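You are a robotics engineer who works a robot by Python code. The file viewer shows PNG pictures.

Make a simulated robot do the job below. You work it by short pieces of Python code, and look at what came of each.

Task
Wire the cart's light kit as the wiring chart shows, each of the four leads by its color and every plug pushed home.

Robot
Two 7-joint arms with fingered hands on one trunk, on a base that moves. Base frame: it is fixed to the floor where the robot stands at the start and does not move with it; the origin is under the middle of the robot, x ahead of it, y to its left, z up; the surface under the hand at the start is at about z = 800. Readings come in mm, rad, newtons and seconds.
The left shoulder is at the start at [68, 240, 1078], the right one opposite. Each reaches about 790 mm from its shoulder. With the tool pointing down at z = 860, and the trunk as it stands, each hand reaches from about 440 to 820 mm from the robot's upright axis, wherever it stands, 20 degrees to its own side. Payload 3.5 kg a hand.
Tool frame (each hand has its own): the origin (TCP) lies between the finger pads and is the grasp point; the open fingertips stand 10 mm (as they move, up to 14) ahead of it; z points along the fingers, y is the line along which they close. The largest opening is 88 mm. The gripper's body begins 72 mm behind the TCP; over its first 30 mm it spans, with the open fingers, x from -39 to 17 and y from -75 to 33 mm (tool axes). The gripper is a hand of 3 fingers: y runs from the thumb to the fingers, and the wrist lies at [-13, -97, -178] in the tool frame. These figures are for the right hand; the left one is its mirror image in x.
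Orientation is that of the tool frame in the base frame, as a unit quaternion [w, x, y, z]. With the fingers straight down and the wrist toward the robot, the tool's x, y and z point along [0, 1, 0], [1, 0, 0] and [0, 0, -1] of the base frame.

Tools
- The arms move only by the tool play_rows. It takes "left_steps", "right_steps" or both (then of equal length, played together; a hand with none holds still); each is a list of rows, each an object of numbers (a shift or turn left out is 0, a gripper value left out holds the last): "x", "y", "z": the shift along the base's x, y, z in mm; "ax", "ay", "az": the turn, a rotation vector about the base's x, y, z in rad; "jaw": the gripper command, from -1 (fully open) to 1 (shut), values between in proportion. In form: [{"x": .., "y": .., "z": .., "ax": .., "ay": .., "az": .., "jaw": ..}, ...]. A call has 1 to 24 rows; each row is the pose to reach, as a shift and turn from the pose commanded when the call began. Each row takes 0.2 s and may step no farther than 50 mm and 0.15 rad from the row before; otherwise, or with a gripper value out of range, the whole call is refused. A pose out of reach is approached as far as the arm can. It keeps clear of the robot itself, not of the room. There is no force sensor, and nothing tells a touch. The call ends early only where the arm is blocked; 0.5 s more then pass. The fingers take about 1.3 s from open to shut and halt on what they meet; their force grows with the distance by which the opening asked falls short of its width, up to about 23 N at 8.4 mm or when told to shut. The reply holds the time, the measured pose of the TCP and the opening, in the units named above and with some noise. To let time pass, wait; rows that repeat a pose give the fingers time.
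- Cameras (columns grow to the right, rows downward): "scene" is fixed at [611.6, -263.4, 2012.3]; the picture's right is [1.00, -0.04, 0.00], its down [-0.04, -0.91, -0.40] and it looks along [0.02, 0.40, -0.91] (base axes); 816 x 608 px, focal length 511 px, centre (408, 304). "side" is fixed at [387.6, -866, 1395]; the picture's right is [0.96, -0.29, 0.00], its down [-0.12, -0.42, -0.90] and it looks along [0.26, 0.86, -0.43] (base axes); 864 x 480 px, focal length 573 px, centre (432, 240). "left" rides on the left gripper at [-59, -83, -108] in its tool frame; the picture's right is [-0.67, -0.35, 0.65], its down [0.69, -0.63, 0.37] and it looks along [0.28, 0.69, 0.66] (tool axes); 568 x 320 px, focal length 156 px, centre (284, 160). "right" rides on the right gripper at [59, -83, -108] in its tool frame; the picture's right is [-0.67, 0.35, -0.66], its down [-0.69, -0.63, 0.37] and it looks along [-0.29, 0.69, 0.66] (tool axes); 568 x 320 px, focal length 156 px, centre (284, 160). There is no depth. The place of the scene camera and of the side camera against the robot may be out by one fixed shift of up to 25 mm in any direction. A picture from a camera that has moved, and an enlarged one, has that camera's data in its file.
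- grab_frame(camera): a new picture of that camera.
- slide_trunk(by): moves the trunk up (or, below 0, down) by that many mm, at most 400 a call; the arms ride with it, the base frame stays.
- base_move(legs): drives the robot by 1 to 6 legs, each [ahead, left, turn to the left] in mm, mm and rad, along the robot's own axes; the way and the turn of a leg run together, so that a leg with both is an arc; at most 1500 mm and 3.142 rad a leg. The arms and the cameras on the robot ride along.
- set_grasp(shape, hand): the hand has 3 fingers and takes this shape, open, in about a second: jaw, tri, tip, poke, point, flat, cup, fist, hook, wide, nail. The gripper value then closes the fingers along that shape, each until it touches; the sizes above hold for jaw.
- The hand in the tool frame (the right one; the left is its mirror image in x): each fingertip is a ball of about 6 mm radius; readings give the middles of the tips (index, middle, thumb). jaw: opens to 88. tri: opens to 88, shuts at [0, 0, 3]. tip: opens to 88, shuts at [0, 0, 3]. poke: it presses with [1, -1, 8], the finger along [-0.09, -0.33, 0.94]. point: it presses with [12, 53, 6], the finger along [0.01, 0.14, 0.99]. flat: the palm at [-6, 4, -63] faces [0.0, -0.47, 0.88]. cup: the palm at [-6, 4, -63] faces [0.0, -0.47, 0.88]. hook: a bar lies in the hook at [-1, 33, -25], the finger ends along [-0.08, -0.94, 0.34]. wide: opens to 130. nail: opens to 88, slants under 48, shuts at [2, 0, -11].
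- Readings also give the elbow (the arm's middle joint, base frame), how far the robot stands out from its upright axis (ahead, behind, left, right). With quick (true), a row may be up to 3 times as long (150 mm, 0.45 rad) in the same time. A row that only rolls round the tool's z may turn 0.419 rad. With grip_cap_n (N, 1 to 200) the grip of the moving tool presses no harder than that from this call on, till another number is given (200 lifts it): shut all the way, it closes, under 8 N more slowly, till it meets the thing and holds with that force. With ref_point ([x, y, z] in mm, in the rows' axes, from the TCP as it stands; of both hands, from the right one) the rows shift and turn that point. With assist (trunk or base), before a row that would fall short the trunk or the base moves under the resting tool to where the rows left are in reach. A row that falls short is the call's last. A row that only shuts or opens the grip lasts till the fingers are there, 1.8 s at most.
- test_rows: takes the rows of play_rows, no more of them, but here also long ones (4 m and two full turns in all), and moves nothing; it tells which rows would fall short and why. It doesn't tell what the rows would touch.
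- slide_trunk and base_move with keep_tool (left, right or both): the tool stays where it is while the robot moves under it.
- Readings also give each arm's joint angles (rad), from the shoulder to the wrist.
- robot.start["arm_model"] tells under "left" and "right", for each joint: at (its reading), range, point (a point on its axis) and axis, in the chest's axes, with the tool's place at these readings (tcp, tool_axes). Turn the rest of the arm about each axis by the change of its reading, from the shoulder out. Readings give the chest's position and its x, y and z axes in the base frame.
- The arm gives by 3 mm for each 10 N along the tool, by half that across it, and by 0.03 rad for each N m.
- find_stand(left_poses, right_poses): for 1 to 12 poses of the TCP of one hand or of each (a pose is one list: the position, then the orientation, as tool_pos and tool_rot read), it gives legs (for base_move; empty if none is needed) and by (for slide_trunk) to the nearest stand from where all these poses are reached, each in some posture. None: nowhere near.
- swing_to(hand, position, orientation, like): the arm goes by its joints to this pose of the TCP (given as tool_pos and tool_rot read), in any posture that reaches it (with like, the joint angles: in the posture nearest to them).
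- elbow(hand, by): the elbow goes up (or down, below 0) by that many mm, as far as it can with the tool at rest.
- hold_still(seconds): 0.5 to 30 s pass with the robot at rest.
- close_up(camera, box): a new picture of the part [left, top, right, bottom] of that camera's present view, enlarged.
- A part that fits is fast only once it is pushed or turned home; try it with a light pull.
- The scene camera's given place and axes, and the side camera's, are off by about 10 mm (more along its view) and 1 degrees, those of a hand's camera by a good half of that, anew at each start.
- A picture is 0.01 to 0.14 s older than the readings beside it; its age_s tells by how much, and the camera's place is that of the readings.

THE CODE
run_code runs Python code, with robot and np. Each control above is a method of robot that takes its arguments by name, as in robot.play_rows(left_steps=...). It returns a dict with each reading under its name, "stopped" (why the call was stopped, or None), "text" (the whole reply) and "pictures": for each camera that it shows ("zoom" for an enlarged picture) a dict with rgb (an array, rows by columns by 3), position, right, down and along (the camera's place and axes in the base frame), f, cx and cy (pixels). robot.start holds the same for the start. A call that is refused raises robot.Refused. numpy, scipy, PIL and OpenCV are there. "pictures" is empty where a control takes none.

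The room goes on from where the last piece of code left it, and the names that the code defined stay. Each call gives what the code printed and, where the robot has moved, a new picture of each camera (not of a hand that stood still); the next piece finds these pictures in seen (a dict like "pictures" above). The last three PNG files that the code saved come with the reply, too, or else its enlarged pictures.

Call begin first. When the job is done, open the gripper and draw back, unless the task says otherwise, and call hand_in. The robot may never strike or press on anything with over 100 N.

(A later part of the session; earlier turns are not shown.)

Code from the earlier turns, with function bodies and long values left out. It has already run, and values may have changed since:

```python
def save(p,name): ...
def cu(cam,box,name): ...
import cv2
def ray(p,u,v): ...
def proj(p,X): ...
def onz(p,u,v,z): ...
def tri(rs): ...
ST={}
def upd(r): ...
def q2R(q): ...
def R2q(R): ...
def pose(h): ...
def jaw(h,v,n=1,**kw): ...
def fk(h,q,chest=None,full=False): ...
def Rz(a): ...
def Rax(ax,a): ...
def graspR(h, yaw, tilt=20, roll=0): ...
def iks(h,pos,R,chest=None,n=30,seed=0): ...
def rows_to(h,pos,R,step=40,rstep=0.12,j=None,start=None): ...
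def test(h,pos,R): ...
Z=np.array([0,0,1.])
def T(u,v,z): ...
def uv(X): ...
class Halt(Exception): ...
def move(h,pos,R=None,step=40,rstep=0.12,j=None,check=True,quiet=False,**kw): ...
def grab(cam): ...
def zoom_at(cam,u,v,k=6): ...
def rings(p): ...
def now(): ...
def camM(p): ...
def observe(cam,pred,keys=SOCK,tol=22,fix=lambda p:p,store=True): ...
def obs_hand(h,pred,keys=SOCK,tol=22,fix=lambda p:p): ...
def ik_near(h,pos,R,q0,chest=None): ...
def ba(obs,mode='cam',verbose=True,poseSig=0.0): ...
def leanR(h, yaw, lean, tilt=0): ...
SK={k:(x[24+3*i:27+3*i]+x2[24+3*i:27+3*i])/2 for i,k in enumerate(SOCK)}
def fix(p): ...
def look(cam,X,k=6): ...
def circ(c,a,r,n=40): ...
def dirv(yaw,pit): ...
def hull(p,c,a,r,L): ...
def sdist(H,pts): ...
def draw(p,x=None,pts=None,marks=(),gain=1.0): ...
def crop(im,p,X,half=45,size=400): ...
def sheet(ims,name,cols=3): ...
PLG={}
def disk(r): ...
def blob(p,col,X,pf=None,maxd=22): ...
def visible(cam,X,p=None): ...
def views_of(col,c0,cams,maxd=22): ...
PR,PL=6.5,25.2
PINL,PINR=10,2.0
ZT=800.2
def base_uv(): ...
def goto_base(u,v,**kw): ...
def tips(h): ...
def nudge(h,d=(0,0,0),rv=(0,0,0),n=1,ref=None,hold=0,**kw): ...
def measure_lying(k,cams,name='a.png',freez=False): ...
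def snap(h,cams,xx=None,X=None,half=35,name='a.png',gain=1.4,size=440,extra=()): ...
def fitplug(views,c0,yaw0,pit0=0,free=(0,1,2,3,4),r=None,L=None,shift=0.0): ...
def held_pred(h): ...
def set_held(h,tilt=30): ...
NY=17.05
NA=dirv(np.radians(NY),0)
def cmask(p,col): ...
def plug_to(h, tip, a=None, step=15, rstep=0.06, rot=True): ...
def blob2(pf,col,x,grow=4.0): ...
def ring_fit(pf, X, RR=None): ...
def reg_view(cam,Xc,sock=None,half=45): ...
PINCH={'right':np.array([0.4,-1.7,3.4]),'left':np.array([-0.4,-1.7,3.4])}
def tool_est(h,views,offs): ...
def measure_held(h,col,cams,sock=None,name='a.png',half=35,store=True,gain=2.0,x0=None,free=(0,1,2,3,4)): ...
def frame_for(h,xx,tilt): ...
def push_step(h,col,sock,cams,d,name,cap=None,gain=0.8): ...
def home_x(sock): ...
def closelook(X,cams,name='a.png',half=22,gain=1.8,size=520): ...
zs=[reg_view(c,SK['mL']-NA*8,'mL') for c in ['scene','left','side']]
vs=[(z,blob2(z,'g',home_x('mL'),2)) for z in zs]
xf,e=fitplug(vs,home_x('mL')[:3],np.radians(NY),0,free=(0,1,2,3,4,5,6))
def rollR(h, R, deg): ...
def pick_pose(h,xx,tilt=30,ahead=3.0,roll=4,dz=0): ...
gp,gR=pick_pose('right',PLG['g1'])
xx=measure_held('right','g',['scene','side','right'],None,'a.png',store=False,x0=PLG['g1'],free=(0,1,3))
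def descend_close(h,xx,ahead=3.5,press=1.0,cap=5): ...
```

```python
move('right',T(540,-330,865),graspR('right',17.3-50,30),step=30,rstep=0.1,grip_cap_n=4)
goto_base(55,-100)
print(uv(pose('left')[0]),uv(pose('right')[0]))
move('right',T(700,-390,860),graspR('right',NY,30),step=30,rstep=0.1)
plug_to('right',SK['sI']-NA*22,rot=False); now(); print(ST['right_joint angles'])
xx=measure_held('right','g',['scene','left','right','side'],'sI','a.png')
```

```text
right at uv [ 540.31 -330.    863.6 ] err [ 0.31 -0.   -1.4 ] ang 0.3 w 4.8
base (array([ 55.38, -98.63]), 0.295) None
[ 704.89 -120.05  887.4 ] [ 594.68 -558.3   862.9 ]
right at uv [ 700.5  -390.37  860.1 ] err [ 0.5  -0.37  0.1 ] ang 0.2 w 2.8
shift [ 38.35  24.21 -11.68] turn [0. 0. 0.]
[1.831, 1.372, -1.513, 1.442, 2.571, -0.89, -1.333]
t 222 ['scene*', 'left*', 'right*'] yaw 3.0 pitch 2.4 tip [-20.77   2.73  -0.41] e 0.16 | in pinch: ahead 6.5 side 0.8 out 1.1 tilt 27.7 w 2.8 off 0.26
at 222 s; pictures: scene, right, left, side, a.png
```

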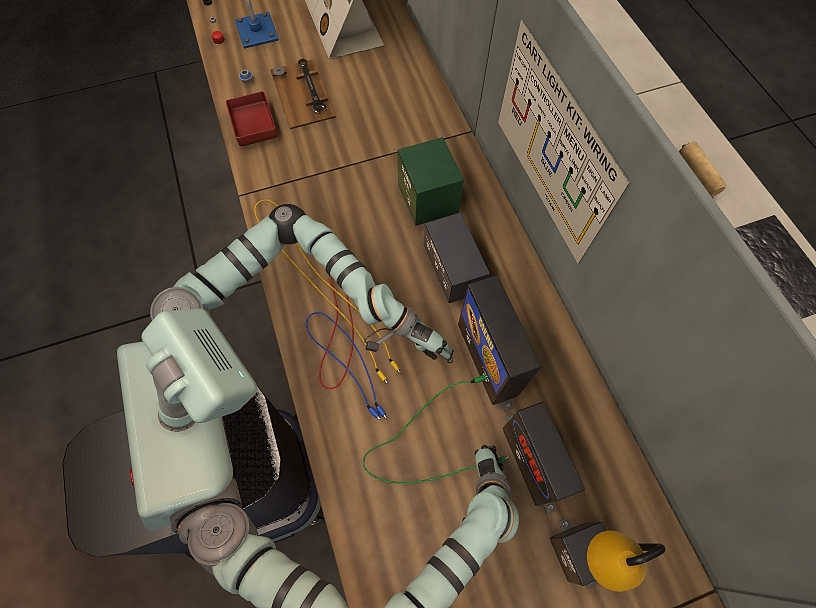

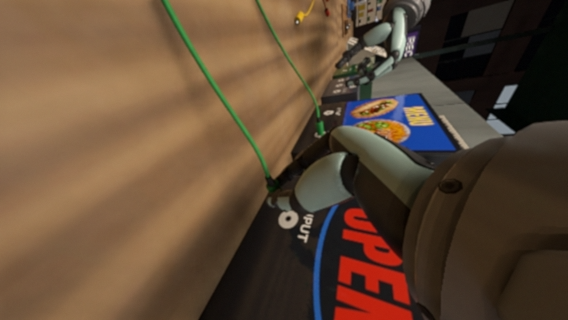

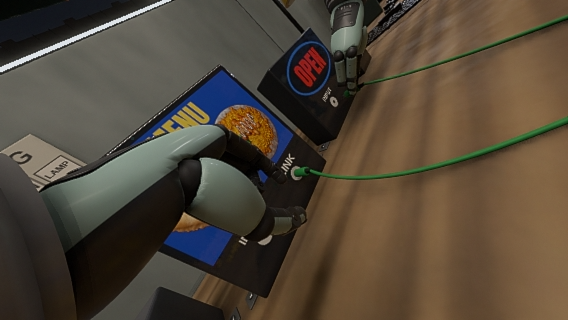

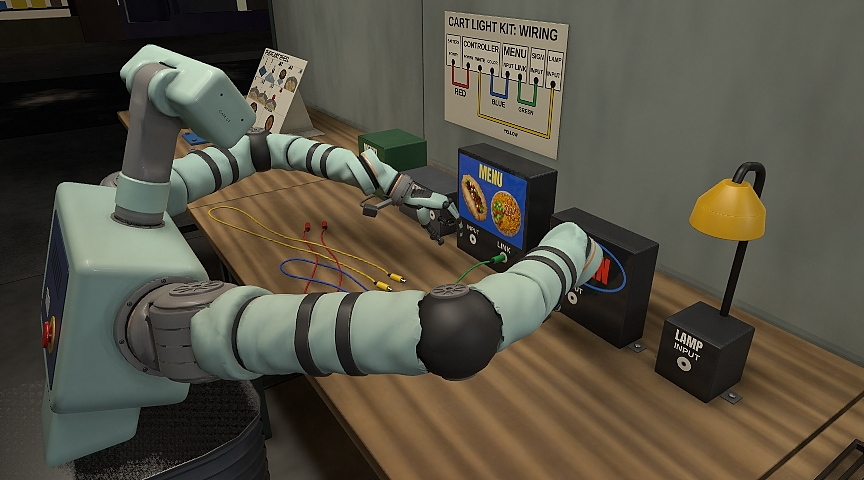

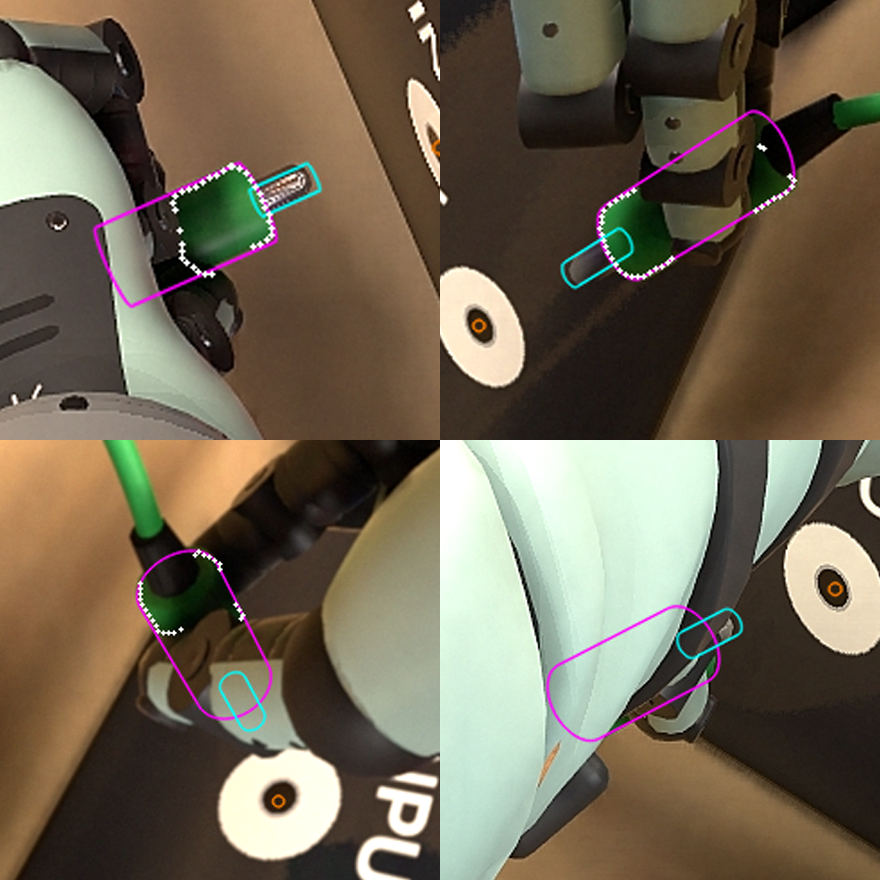

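```python
def state(xx,sock):
    a=dirv(xx[3],xx[4]); tip=xx[:3]+a*(PL/2+PINL); e=tip-SK[sock]
    return e@NA,e-NA*(e@NA),np.degrees(np.arccos(np.clip(a@NA,-1,1))),measure_held.d@measure_held.dn
def align(h,col,sock,cams,name='a.png'):
    plug_to(h,SK[sock]-NA*3.5); now()
    for it in range(3):
        xx=measure_held(h,col,cams,sock,name); dep,lat,ang,out=state(xx,sock)
        if np.linalg.norm(lat)<0.9 and ang<3: return xx,True
        if it==2 or out>3 or ang>12: break
        plug_to(h,SK[sock]-NA*3.0,rot=ang>2); now()
    return xx,False
def insert(h,col,sock,cams,xx,caps=(7,9,12,14,14,14,14,14),names=('b.png','c.png')):
    dep,lat,ang,out=state(xx,sock); stall=0
    for i,cap in enumerate(caps):
        e=xx[:3]-SK[sock]; lc=e-NA*(e@NA)
        if i==0: d=NA*(3.0-dep)-lat+Z*0.3
        else: d=NA*min(3.0,max(1.6,10.0-dep))-0.8*lc*(dep<8)+Z*0.2*(dep<8)
        nudge(h,d,n=2,grip_cap_n=cap); now()
        xx=measure_held(h,col,cams,sock,names[0] if i==0 else names[1]); old=dep
        dep,lat,ang,out=state(xx,sock)
        if ang>9 or out>3 or np.linalg.norm(lat)>2.2: print('HALT'); return xx,False
        if dep>8.4 and dep-old<0.7: return xx,True
    return xx,False
cams=['scene','left','right','side']
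xx,ok=align('right','g','sI',cams)
if ok: xx,ok=insert('right','g','sI',cams,xx)
print(ok,ST['right_fingertips'])
```

```text
shift [17.27 -2.72  0.41] turn [ 0.01  2.39 -2.98]
t 223 ['scene*', 'left*', 'right*', 'side*'] yaw 1.8 pitch 0.2 tip [-2.57  0.85  1.19] e 0.15 | in pinch: ahead 6.1 side 1.1 out 2.0 tilt 27.5 w 2.8 off 0.38
shift [-0.43 -0.84 -1.19] turn [0. 0. 0.]
t 224 ['scene*', 'left*', 'right*', 'side*'] yaw 1.1 pitch 0.4 tip [-3.18 -0.09 -0.18] e 0.14 | in pinch: ahead 5.7 side 0.6 out 1.3 tilt 27.4 w 2.8 off 0.35
t 225 ['scene*', 'left*', 'right', 'side*'] yaw 2.2 pitch -0.9 tip [ 1.41 -0.29 -0.16] e 0.16 | in pinch: ahead 5.5 side 1.1 out 1.8 tilt 28.6 w 2.6 off 0.42
t 227 ['scene*', 'left*', 'right', 'side*'] yaw 1.7 pitch -2.0 tip [ 3.15 -0.09  0.16] e 0.20 | in pinch: ahead 4.0 side 0.7 out 1.8 tilt 29.8 w 3.3 off 0.54
t 228 ['scene*', 'left*', 'right', 'side*'] yaw -0.4 pitch -0.8 tip [ 4.05 -0.32 -0.08] e 0.19 | in pinch: ahead 3.5 side -0.3 out 1.5 tilt 28.7 w 3.2 off 0.47
t 229 ['scene*', 'left*', 'right', 'side*'] yaw -1.9 pitch 2.0 tip [ 5.65 -0.2   0.36] e 0.18 | in pinch: ahead 2.7 side 0.0 out 2.1 tilt 25.9 w 2.8 off 0.7
t 230 ['scene', 'left', 'right', 'side'] yaw -3.1 pitch 1.2 tip [ 9.25 -0.79 -0.42] e 0.16 | in pinch: ahead 3.7 side -0.0 out 2.5 tilt 26.5 w 2.8 off 0.8
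t 232 ['scene', 'left', 'right', 'side'] yaw -0.7 pitch 1.2 tip [ 9.53 -0.04  0.08] e 0.18 | in pinch: ahead 3.5 side -0.0 out 2.1 tilt 26.6 w 2.7 off 0.67
True [[1.8, 7.2, 3.0], [-6.5, -2.0, -49.4], [-0.5, -11.8, 2.8]]
at 232 s; pictures: scene, right, side, a.png, b.png, c.png
```

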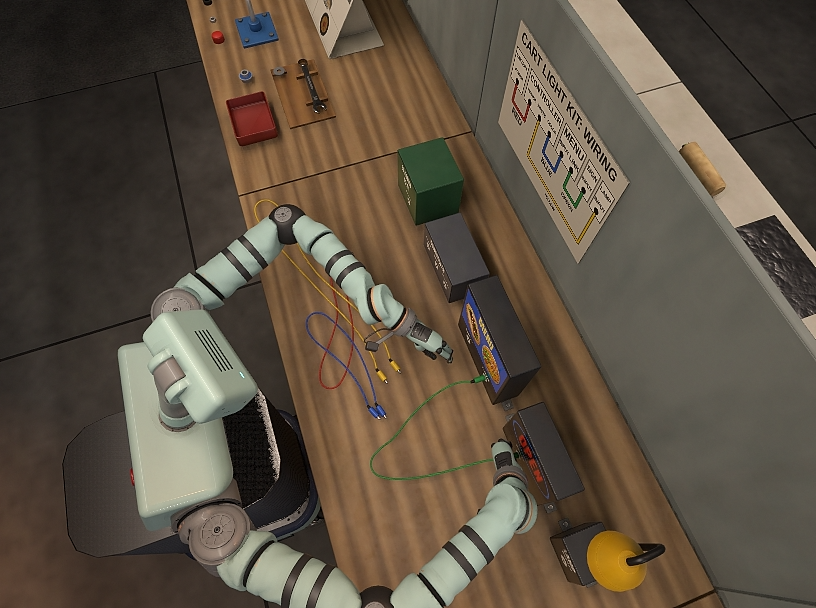

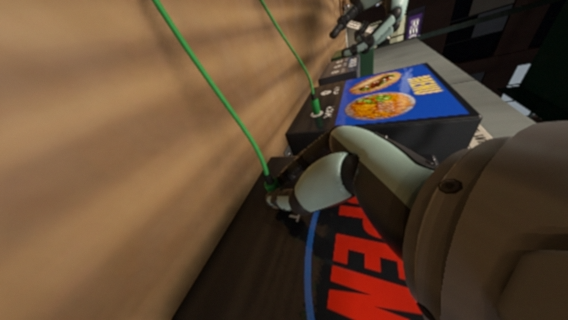

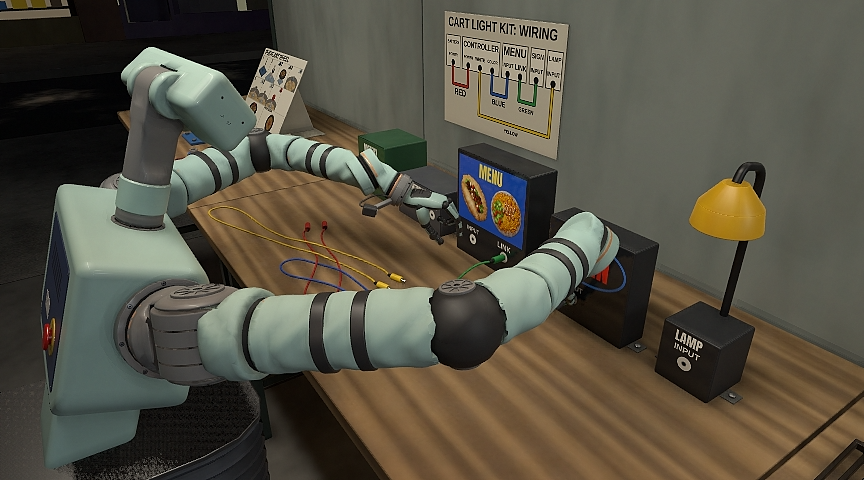

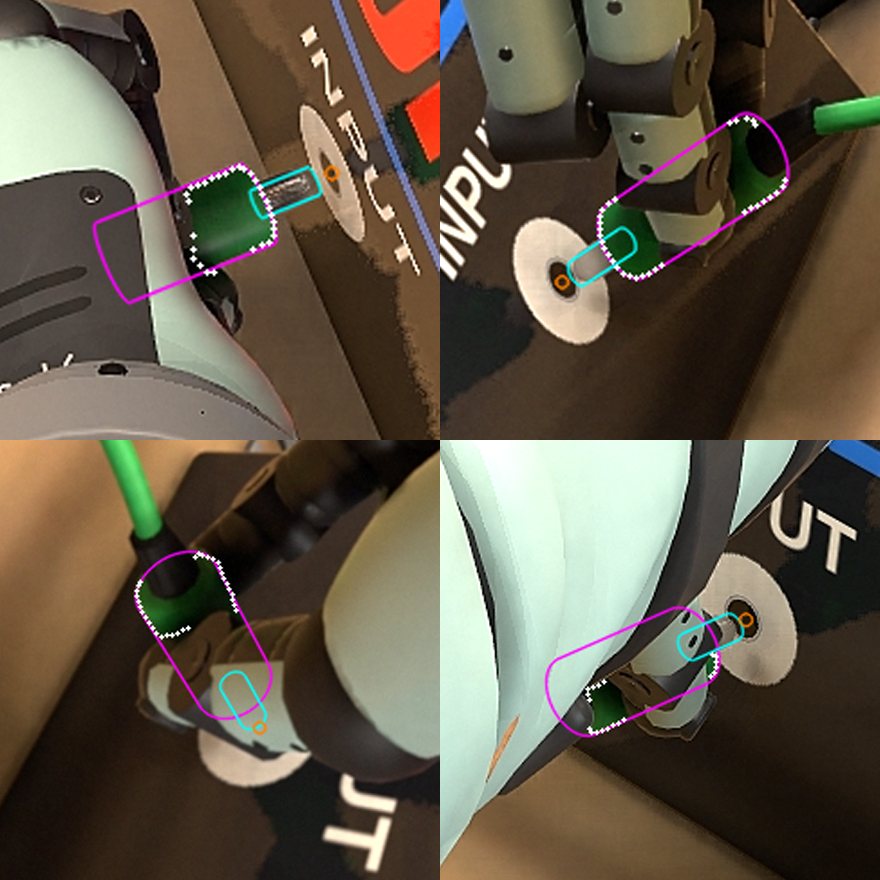

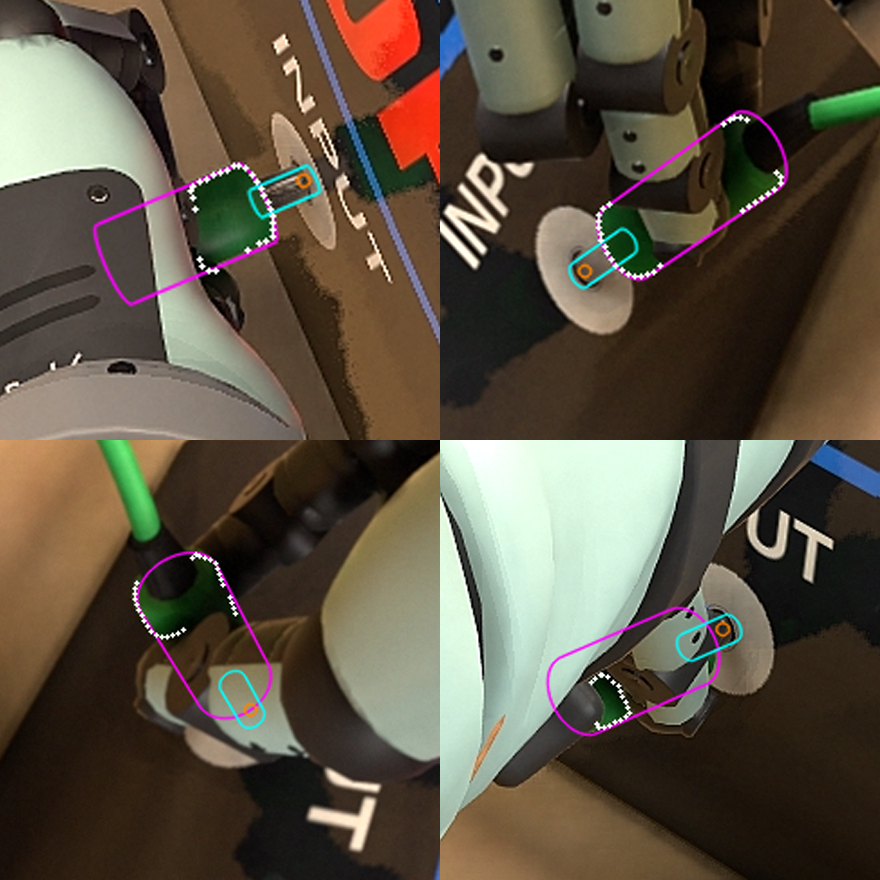

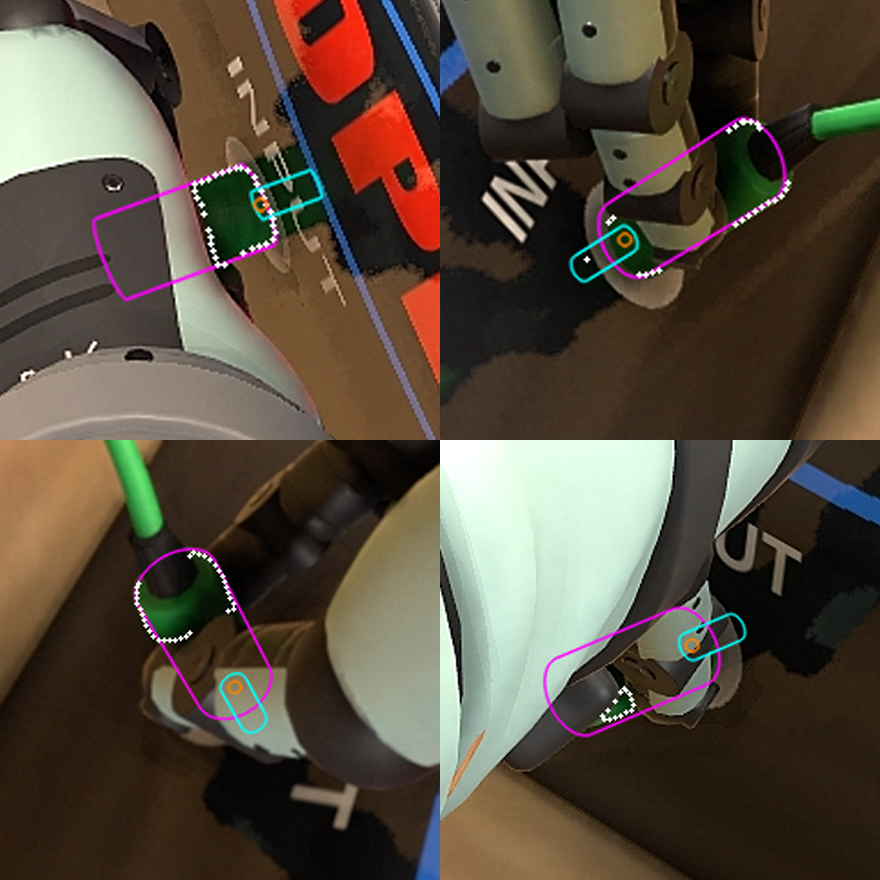

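```python
def release(h,pull=True):
    if pull:
        nudge(h,-NA*1.5,n=2,grip_cap_n=2); nudge(h,-NA*4,n=2)
    else: nudge(h,-NA*1.5,n=1)
    jaw(h,0.3,2)
    nudge(h,-NA*15+Z*22,n=2); nudge(h,-NA*55+Z*28,n=3); now()
def check_home(h,col,sock,cams,name='a.png'):
    xx=measure_held(h,col,cams,sock,None,store=False,x0=home_x(sock))
    print(sock,'barrel centre from ring',uv(xx[:3]-SK[sock]))
    if name: closelook(SK[sock]-NA*10,cams,name,size=440)
release('right')
check_home('right','g','sI',['scene','left','side'])
check_home('right','g','mL',['scene','side'],None)
```

```text
t 238 ['scene*', 'left*', 'side*'] yaw 0.2 pitch -0.3 tip [9.34 0.13 0.34] e 0.15 | in pinch: ahead 78.4 side 4.1 out 49.3 tilt 27.8 w 30.1 off 0.28
sI barrel centre from ring [-13.26   0.14   0.45]
t 238 ['scene*'] yaw -0.4 pitch 1.5 tip [ 9.17 -0.5   3.49] e 0.09 | in pinch: ahead 75.5 side 188.3 out 44.9 tilt 26.1 w 30.1 off 0.0
mL barrel centre from ring [-13.43  -0.27   2.89]
at 238 s; pictures: scene, right, side, a.png
```

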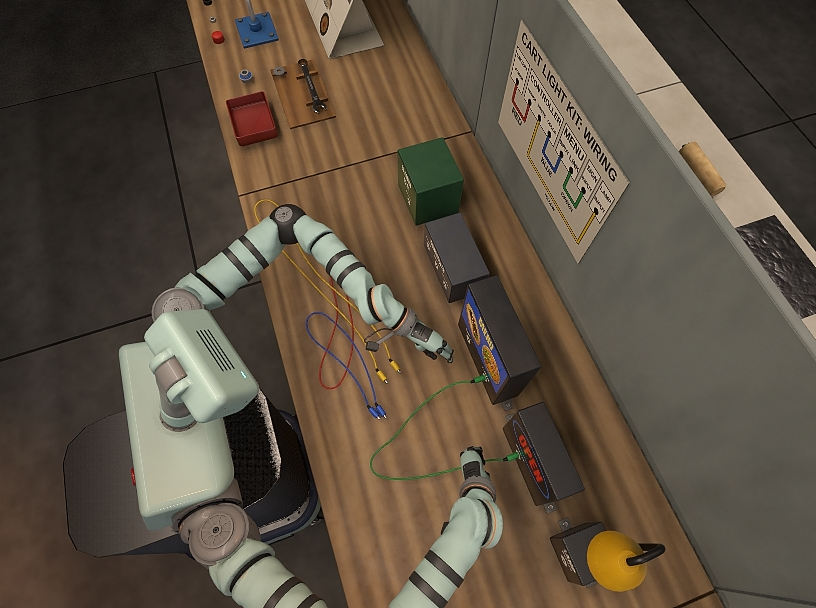

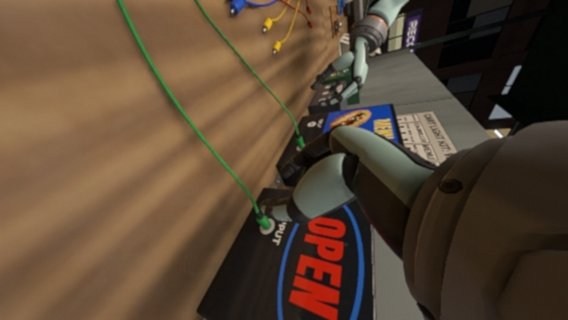

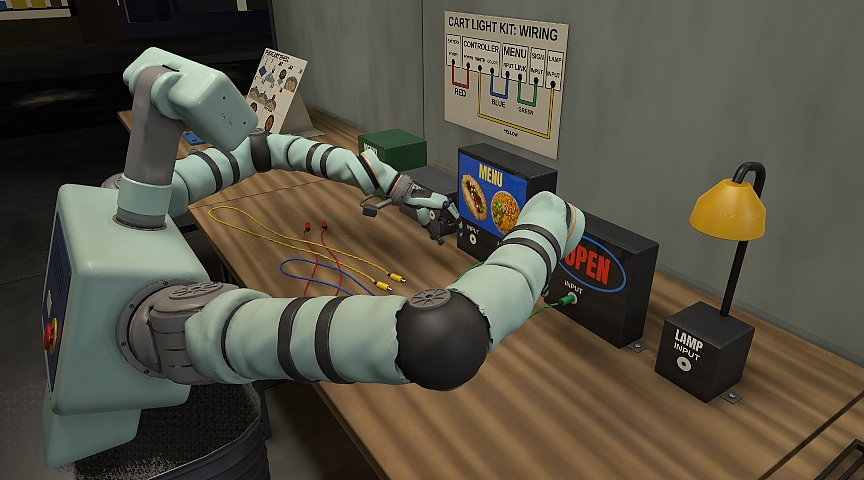

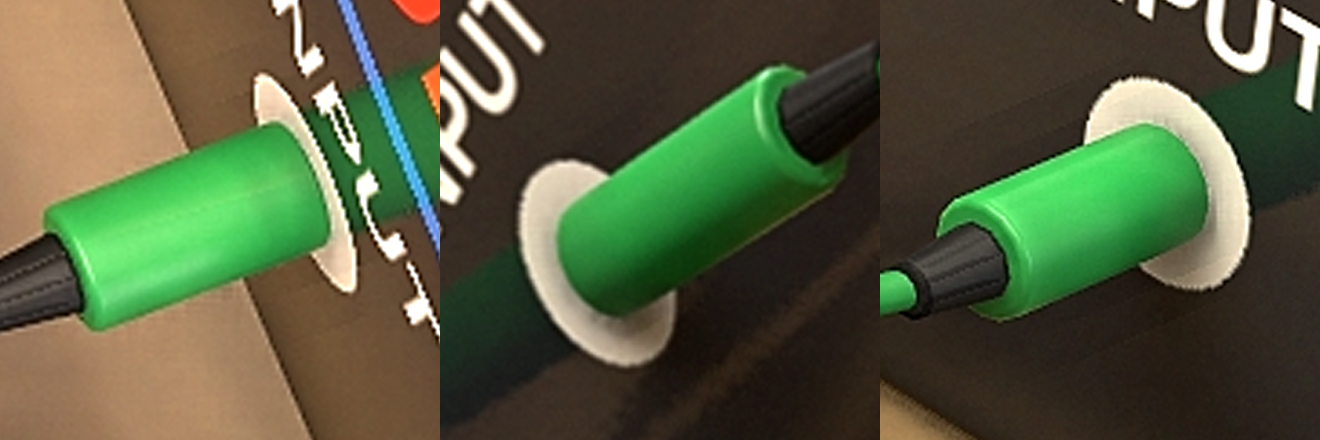

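```python
move('right',T(640,-400,930),graspR('right',17.3-40,25))
move('left',T(700,-60,950),leanR('left',-35,15))
move('left',T(690,230,960),leanR('left',-10,0))
a=cu('scene',[295,240,415,430],'a.png')
b=cu('scene',[345,385,413,436],'b.png')
c=cu('side',[270,215,420,330],'c.png')
```

```text
right at uv [ 643.47 -399.63  932.3 ] err [3.47 0.37 2.3 ] ang 0.3 w 30.1
left at uv [700.9  -59.21 948.8 ] err [ 0.9   0.79 -1.2 ] ang 0.4 w 27.5
left at uv [690.09 229.25 959.5 ] err [ 0.09 -0.75 -0.5 ] ang 0.4 w 27.5
at 243 s; pictures: scene, right, left, side, a.png, b.png, c.png
```

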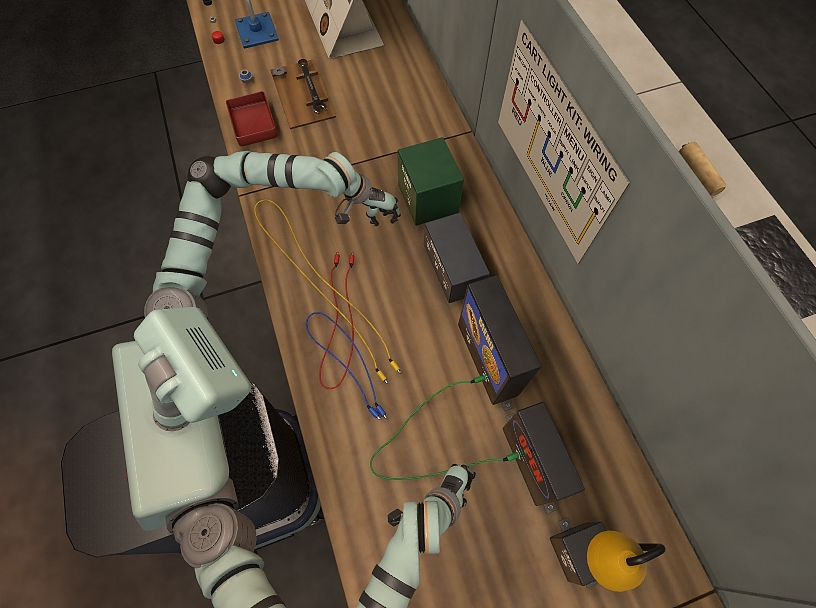

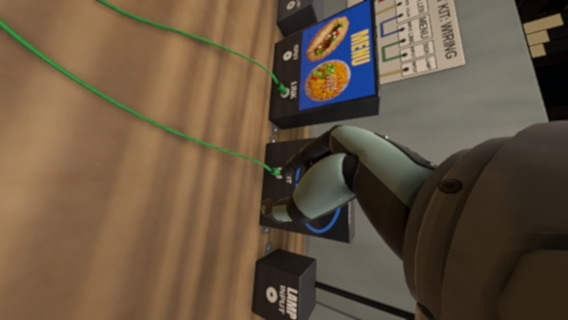

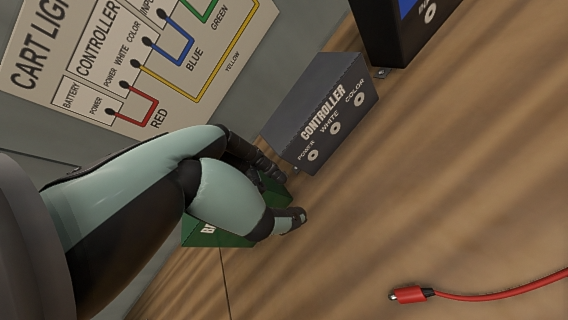

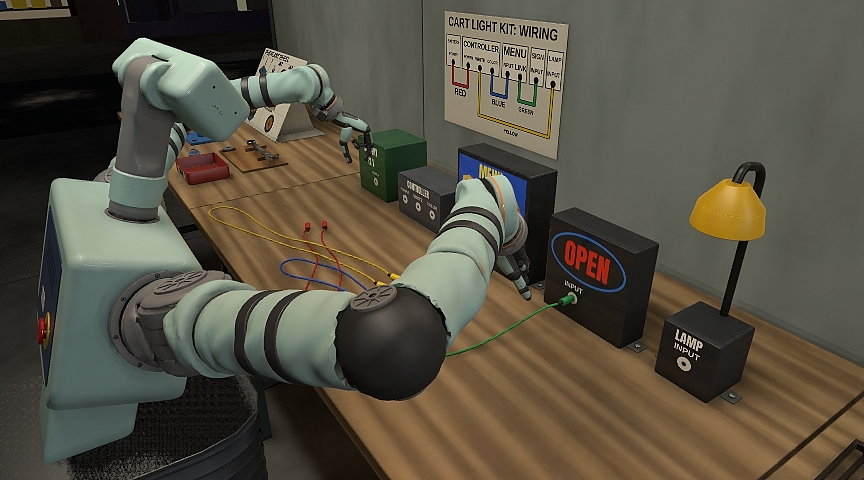

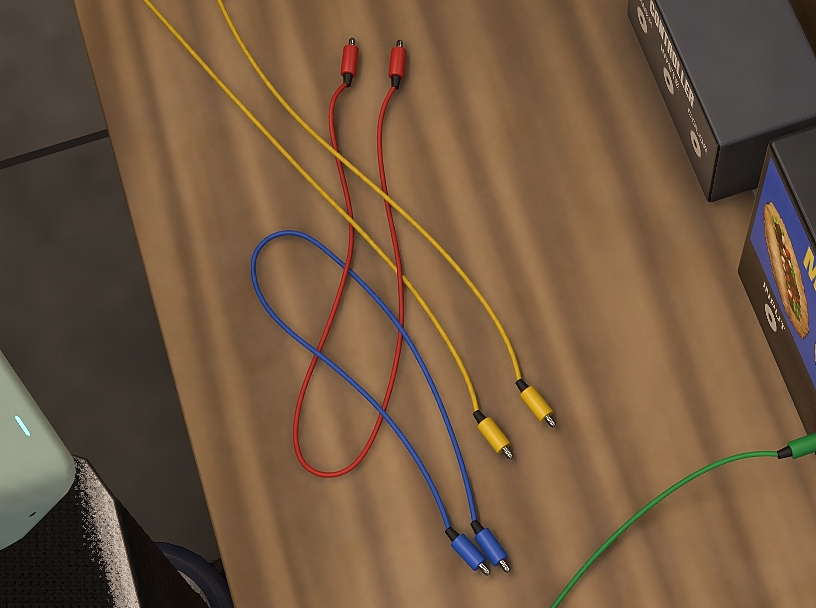

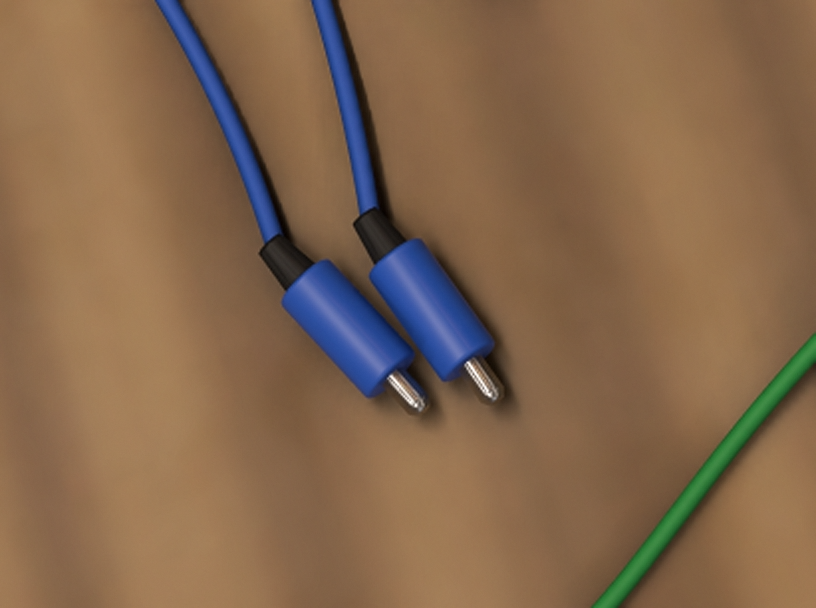

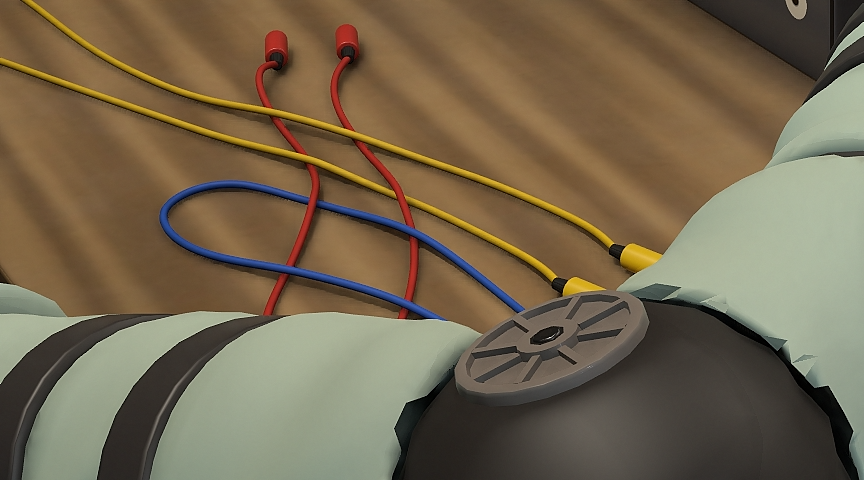

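```python
sc=dict(grab('scene'));sc['cam']='scene';sc=fix(sc); sd=dict(grab('side'));sd['cam']='side';sd=fix(sd)
X,e=tri([ray(sc,616,560),ray(sd,727,226)]); print('shade',uv(X),e,'r',39*((X-sd['position'])@sd['along'])/sd['f'])
goto_base(55,20); now()
PLG['y2'][3]=np.radians(17.3-72);PLG['y2']=measure_lying('y2',['scene','side','left'])
def hover(h,k,cams,tilt=30,name='a.png',via=70):
    gp,gR=pick_pose(h,PLG[k],tilt)
    jaw(h,0.4,1)
    move(h,gp+Z*via,gR,quiet=True)
    move(h,gp+Z*11,gR,step=20,quiet=True); now(); print(ST[h+'_joint angles'])
    x0=PLG[k].copy(); x0[2]=ZT+PR
    return measure_held(h,k[0],cams,None,name,store=False,x0=x0,free=(0,1,3))
xx=hover('right','y2',['scene','side','right'],33)
```

```text
shade [ 817.46 -587.05 1058.81] [0.8, 0.8] r 51.348910213200405
base (array([53.73, 19.5 ]), 0.305) None
   scene [606.76 -74.7  806.7 ] -71.6 0.21
   side [605.09 -77.67 806.7 ] -66.8 0.31
y2 [606.68 -74.95 806.7 ] -72.3 0.35
right at uv [603.74 -69.17 875.4 ] err [-2.98  1.03 -4.48] ang 0.2 w 27.8
[2.154, 0.792, -1.765, 2.079, 1.504, -1.899, 1.988]
t 249 ['scene', 'side', 'right'] yaw -72.4 pitch 0.0 tip [613.52 -96.87 806.7 ] e 0.25 | in pinch: ahead 2.4 side -3.4 out 14.3 tilt 33.3 w 27.8 off 0.55
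at 249 s; pictures: scene, right, left, side, a.png
```

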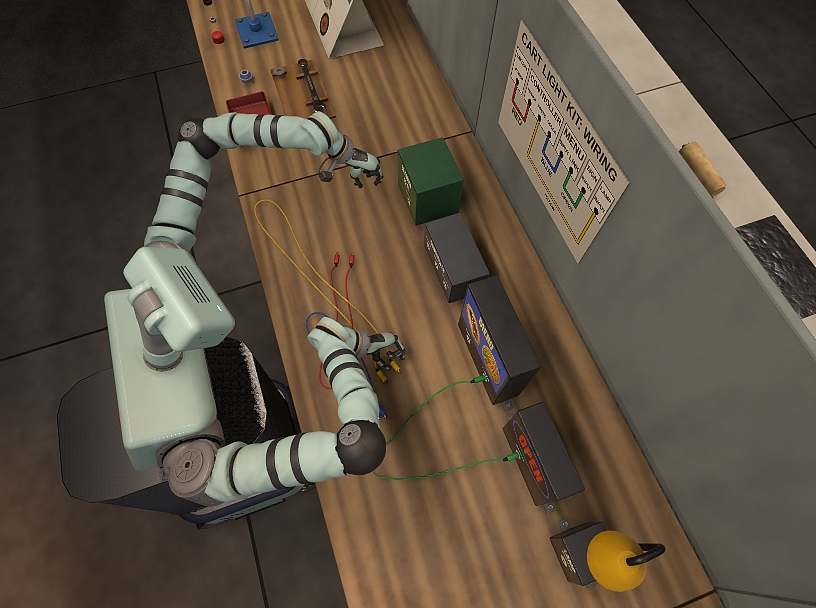

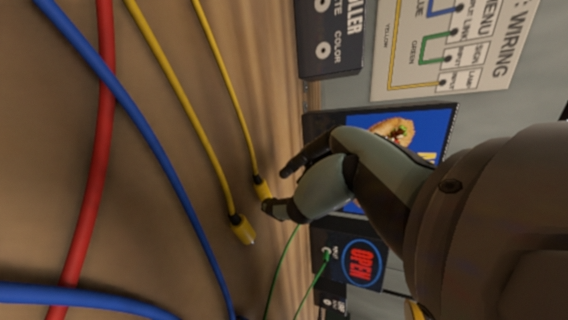

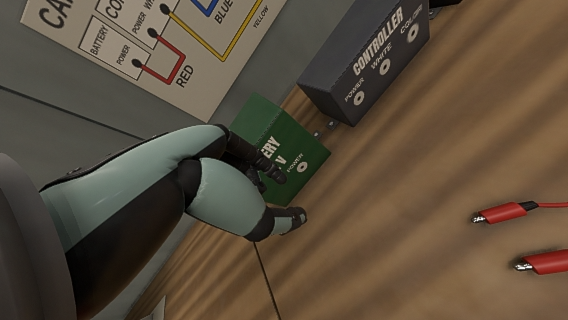

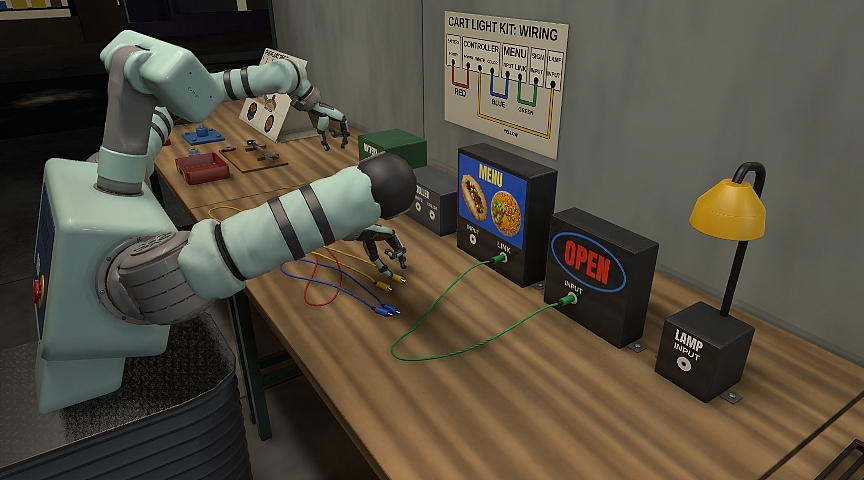

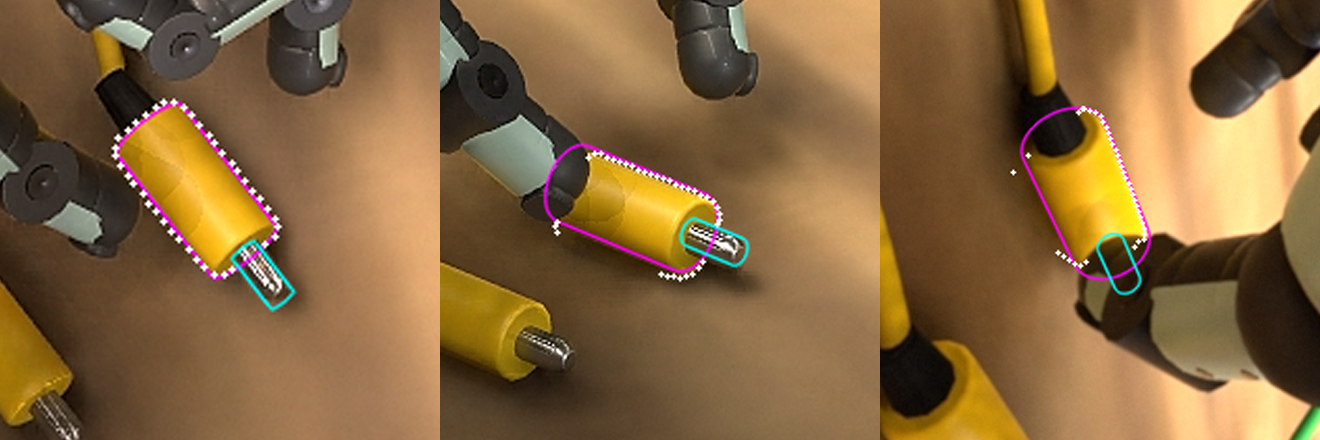

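```python
zs=measure_held.last
ims=[]
for z in zs:
    im=cv2.GaussianBlur(np.asarray(z['rgb']).astype(np.float32),(0,0),1.1); r,g,b=im[...,0]+1,im[...,1],im[...,2]
    v=np.clip(((g-b)/r-0.2)/0.5,0,1); 
    ims.append(crop(cv2.applyColorMap((v*255).astype(np.uint8),cv2.COLORMAP_JET)[...,::-1].copy(),z,xx[:3],30,400))
sheet(ims,'a.png')
```

```text
at 249 s; pictures: a.png
```

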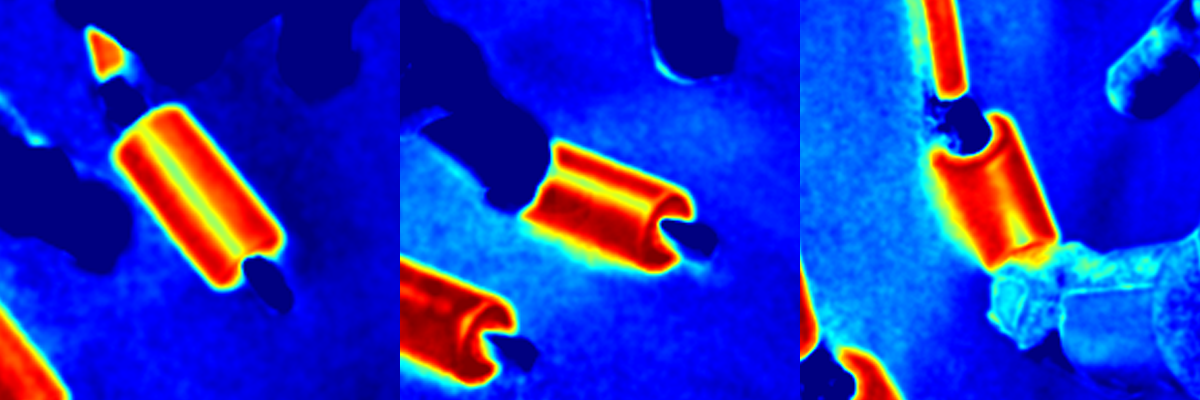

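```python
def cmask(p,col):
    im=cv2.GaussianBlur(np.asarray(p['rgb']).astype(np.float32),(0,0),1.1); r,g,b=im[...,0],im[...,1],im[...,2]
    if col=='g': m=(g-r>0.14*g+1.5)&(g-b>0.22*g+1.5)
    if col=='b': m=(b-r>0.2*b+3)&(b-g>0.15*b+2)
    if col=='r': m=(g<0.44*r)&(b<0.5*r)&(r>28)&(np.abs(g-b)<0.14*r)
    if col=='y':
        s=(g-b)/(r+1); m=((s>0.52)|((s>0.43)&(r>165)))&(r>25)&(r>g)
    return m.astype(np.uint8)
def grip(h,k,cams,xx,ahead=4.0,press=1.2,cap=5):
    a=dirv(xx[3],0)
    nudge(h,measure_held.d-a*ahead+Z*4,n=2); now()
    xx=measure_held(h,k[0],cams,None,None,store=False,x0=xx,free=(0,1,3))
    d=measure_held.d-a*ahead; f0=np.array(ST[h+'_fingertips'])
    nudge(h,d*np.array([1,1,0]),n=1); nudge(h,Z*(max(d[2],-6)-press),n=2); now()
    print('down',uv(pose(h)[0]),[uv(t)[2].round(1) for t in tips(h)[[0,2]]],(np.array(ST[h+'_fingertips'])-f0)[[0,2]].ravel())
    jaw(h,1,1,grip_cap_n=cap); now()
    print('shut',uv(pose(h)[0]),[uv(t)[2].round(1) for t in tips(h)[[0,2]]],ST[h+'_fingertips'])
    measure_held(h,k[0],cams,None,'a.png',x0=xx)
    nudge(h,Z*24,n=3,grip_cap_n=4); now()
    return measure_held(h,k[0],cams,None,'b.png')
cams=['scene','side','right']
xx=measure_held('right','y',cams,None,None,store=False,x0=xx,free=(0,1,3))
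xx=grip('right','y2',cams,xx)
```

```text
t 249 ['scene', 'side', 'right'] yaw -71.5 pitch 0.0 tip [613.65 -97.1  806.7 ] e 0.14 | in pinch: ahead 2.7 side -3.8 out 14.3 tilt 33.3 w 27.8 off 0.76
t 250 ['scene', 'side', 'right'] yaw -72.2 pitch 0.0 tip [613.15 -97.8  806.7 ] e 0.17 | in pinch: ahead 3.9 side 0.8 out 3.5 tilt 33.3 w 27.8 off 1.05
down [606.54 -69.93 811.1 ] [np.float64(809.9), np.float64(806.4)] [ 0.   0.   0.   0.9 -0.2  1.8]
shut [606.9  -70.46 810.3 ] [np.float64(808.5), np.float64(807.5)] [[1.1, 10.7, 2.3], [-7.0, -3.4, -43.5], [-0.7, -10.0, 3.0]]
t 254 ['scene', 'side', 'right'] yaw -69.4 pitch -3.8 tip [616.25 -95.36 804.2 ] e 0.16 | in pinch: ahead 2.8 side 2.4 out 1.0 tilt 37.3 w 9.1 off 0.26
t 256 ['scene', 'side', 'right'] yaw -71.1 pitch -1.6 tip [615.65 -93.94 828.23] e 0.18 | in pinch: ahead 4.1 side 2.8 out 1.3 tilt 35.1 w 9.1 off 0.49
at 256 s; pictures: scene, right, side, a.png, b.png
```

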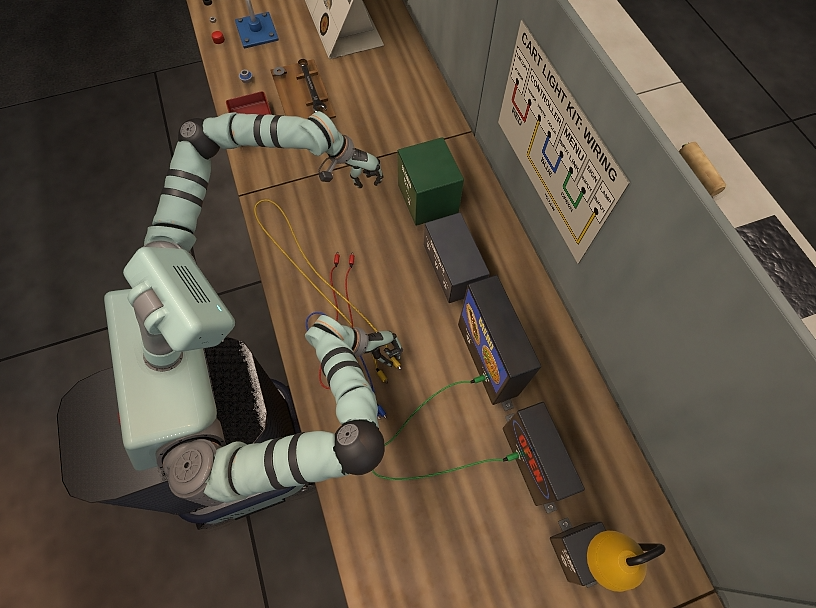

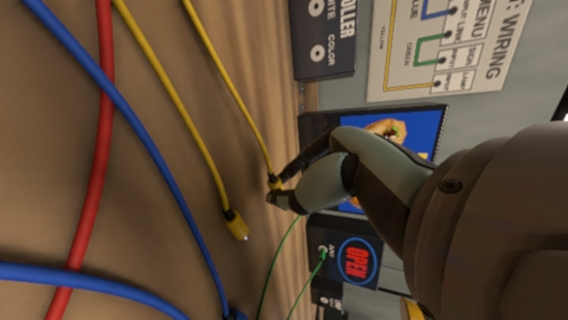

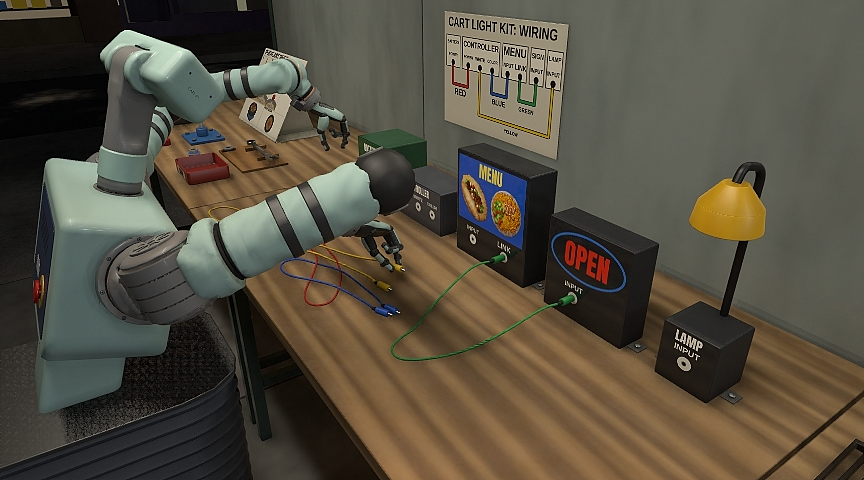

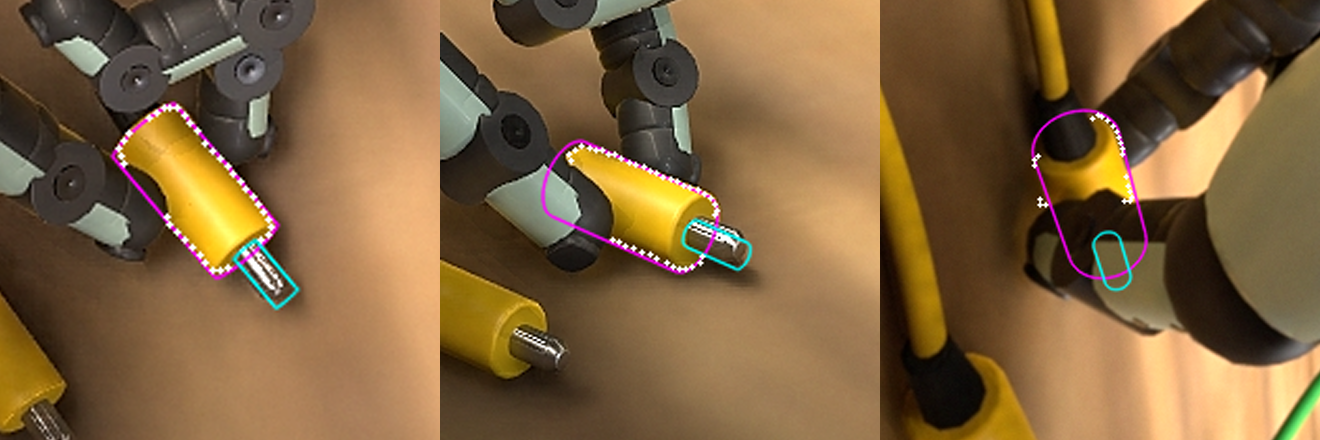

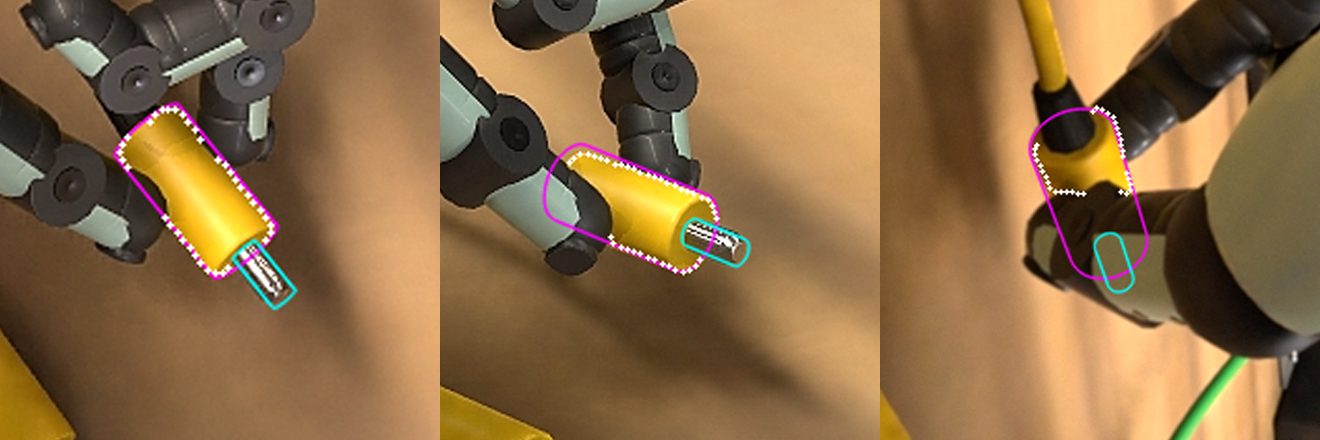

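```python
move('right',T(650,-260,880),graspR('right',17.3-60,33),step=35,rstep=0.1)
move('left',T(700,10,895),leanR('left',-45,25),step=45)
goto_base(55,-335)
print(uv(pose('left')[0]),uv(pose('right')[0]))
move('right',T(710,-590,860),graspR('right',NY,33),step=30,rstep=0.1)
plug_to('right',SK['lI']-NA*22,rot=False); now(); print(ST['right_joint angles'])
cams=['scene','left','right','side']
xx=measure_held('right','y',cams,'lI','a.png')
```

```text
right at uv [ 653.33 -263.72  879.5 ] err [ 3.33 -3.72 -0.5 ] ang 0.5 w 7.4
left at uv [699.8    9.21 893.8 ] err [-0.2  -0.79 -1.2 ] ang 0.3 w 27.5
base (array([  58.92, -349.53]), 0.307) None
[ 700.36 -356.18  894.4 ] [ 654.83 -628.15  878.3 ]
right at uv [ 709.35 -589.3   861.4 ] err [-0.65  0.7   1.4 ] ang 0.5 w 7.1
shift [ 30.27   0.28 -12.23] turn [0. 0. 0.]
[1.733, 1.354, -1.401, 1.508, 2.416, -0.808, -1.269]
t 268 ['scene*', 'left*', 'right*', 'side'] yaw -0.6 pitch 6.3 tip [-21.75  -1.61   0.72] e 0.25 | in pinch: ahead 4.9 side 2.1 out 3.5 tilt 26.7 w 7.1 off 0.36
at 267 s; pictures: scene, right, left, side, a.png
```

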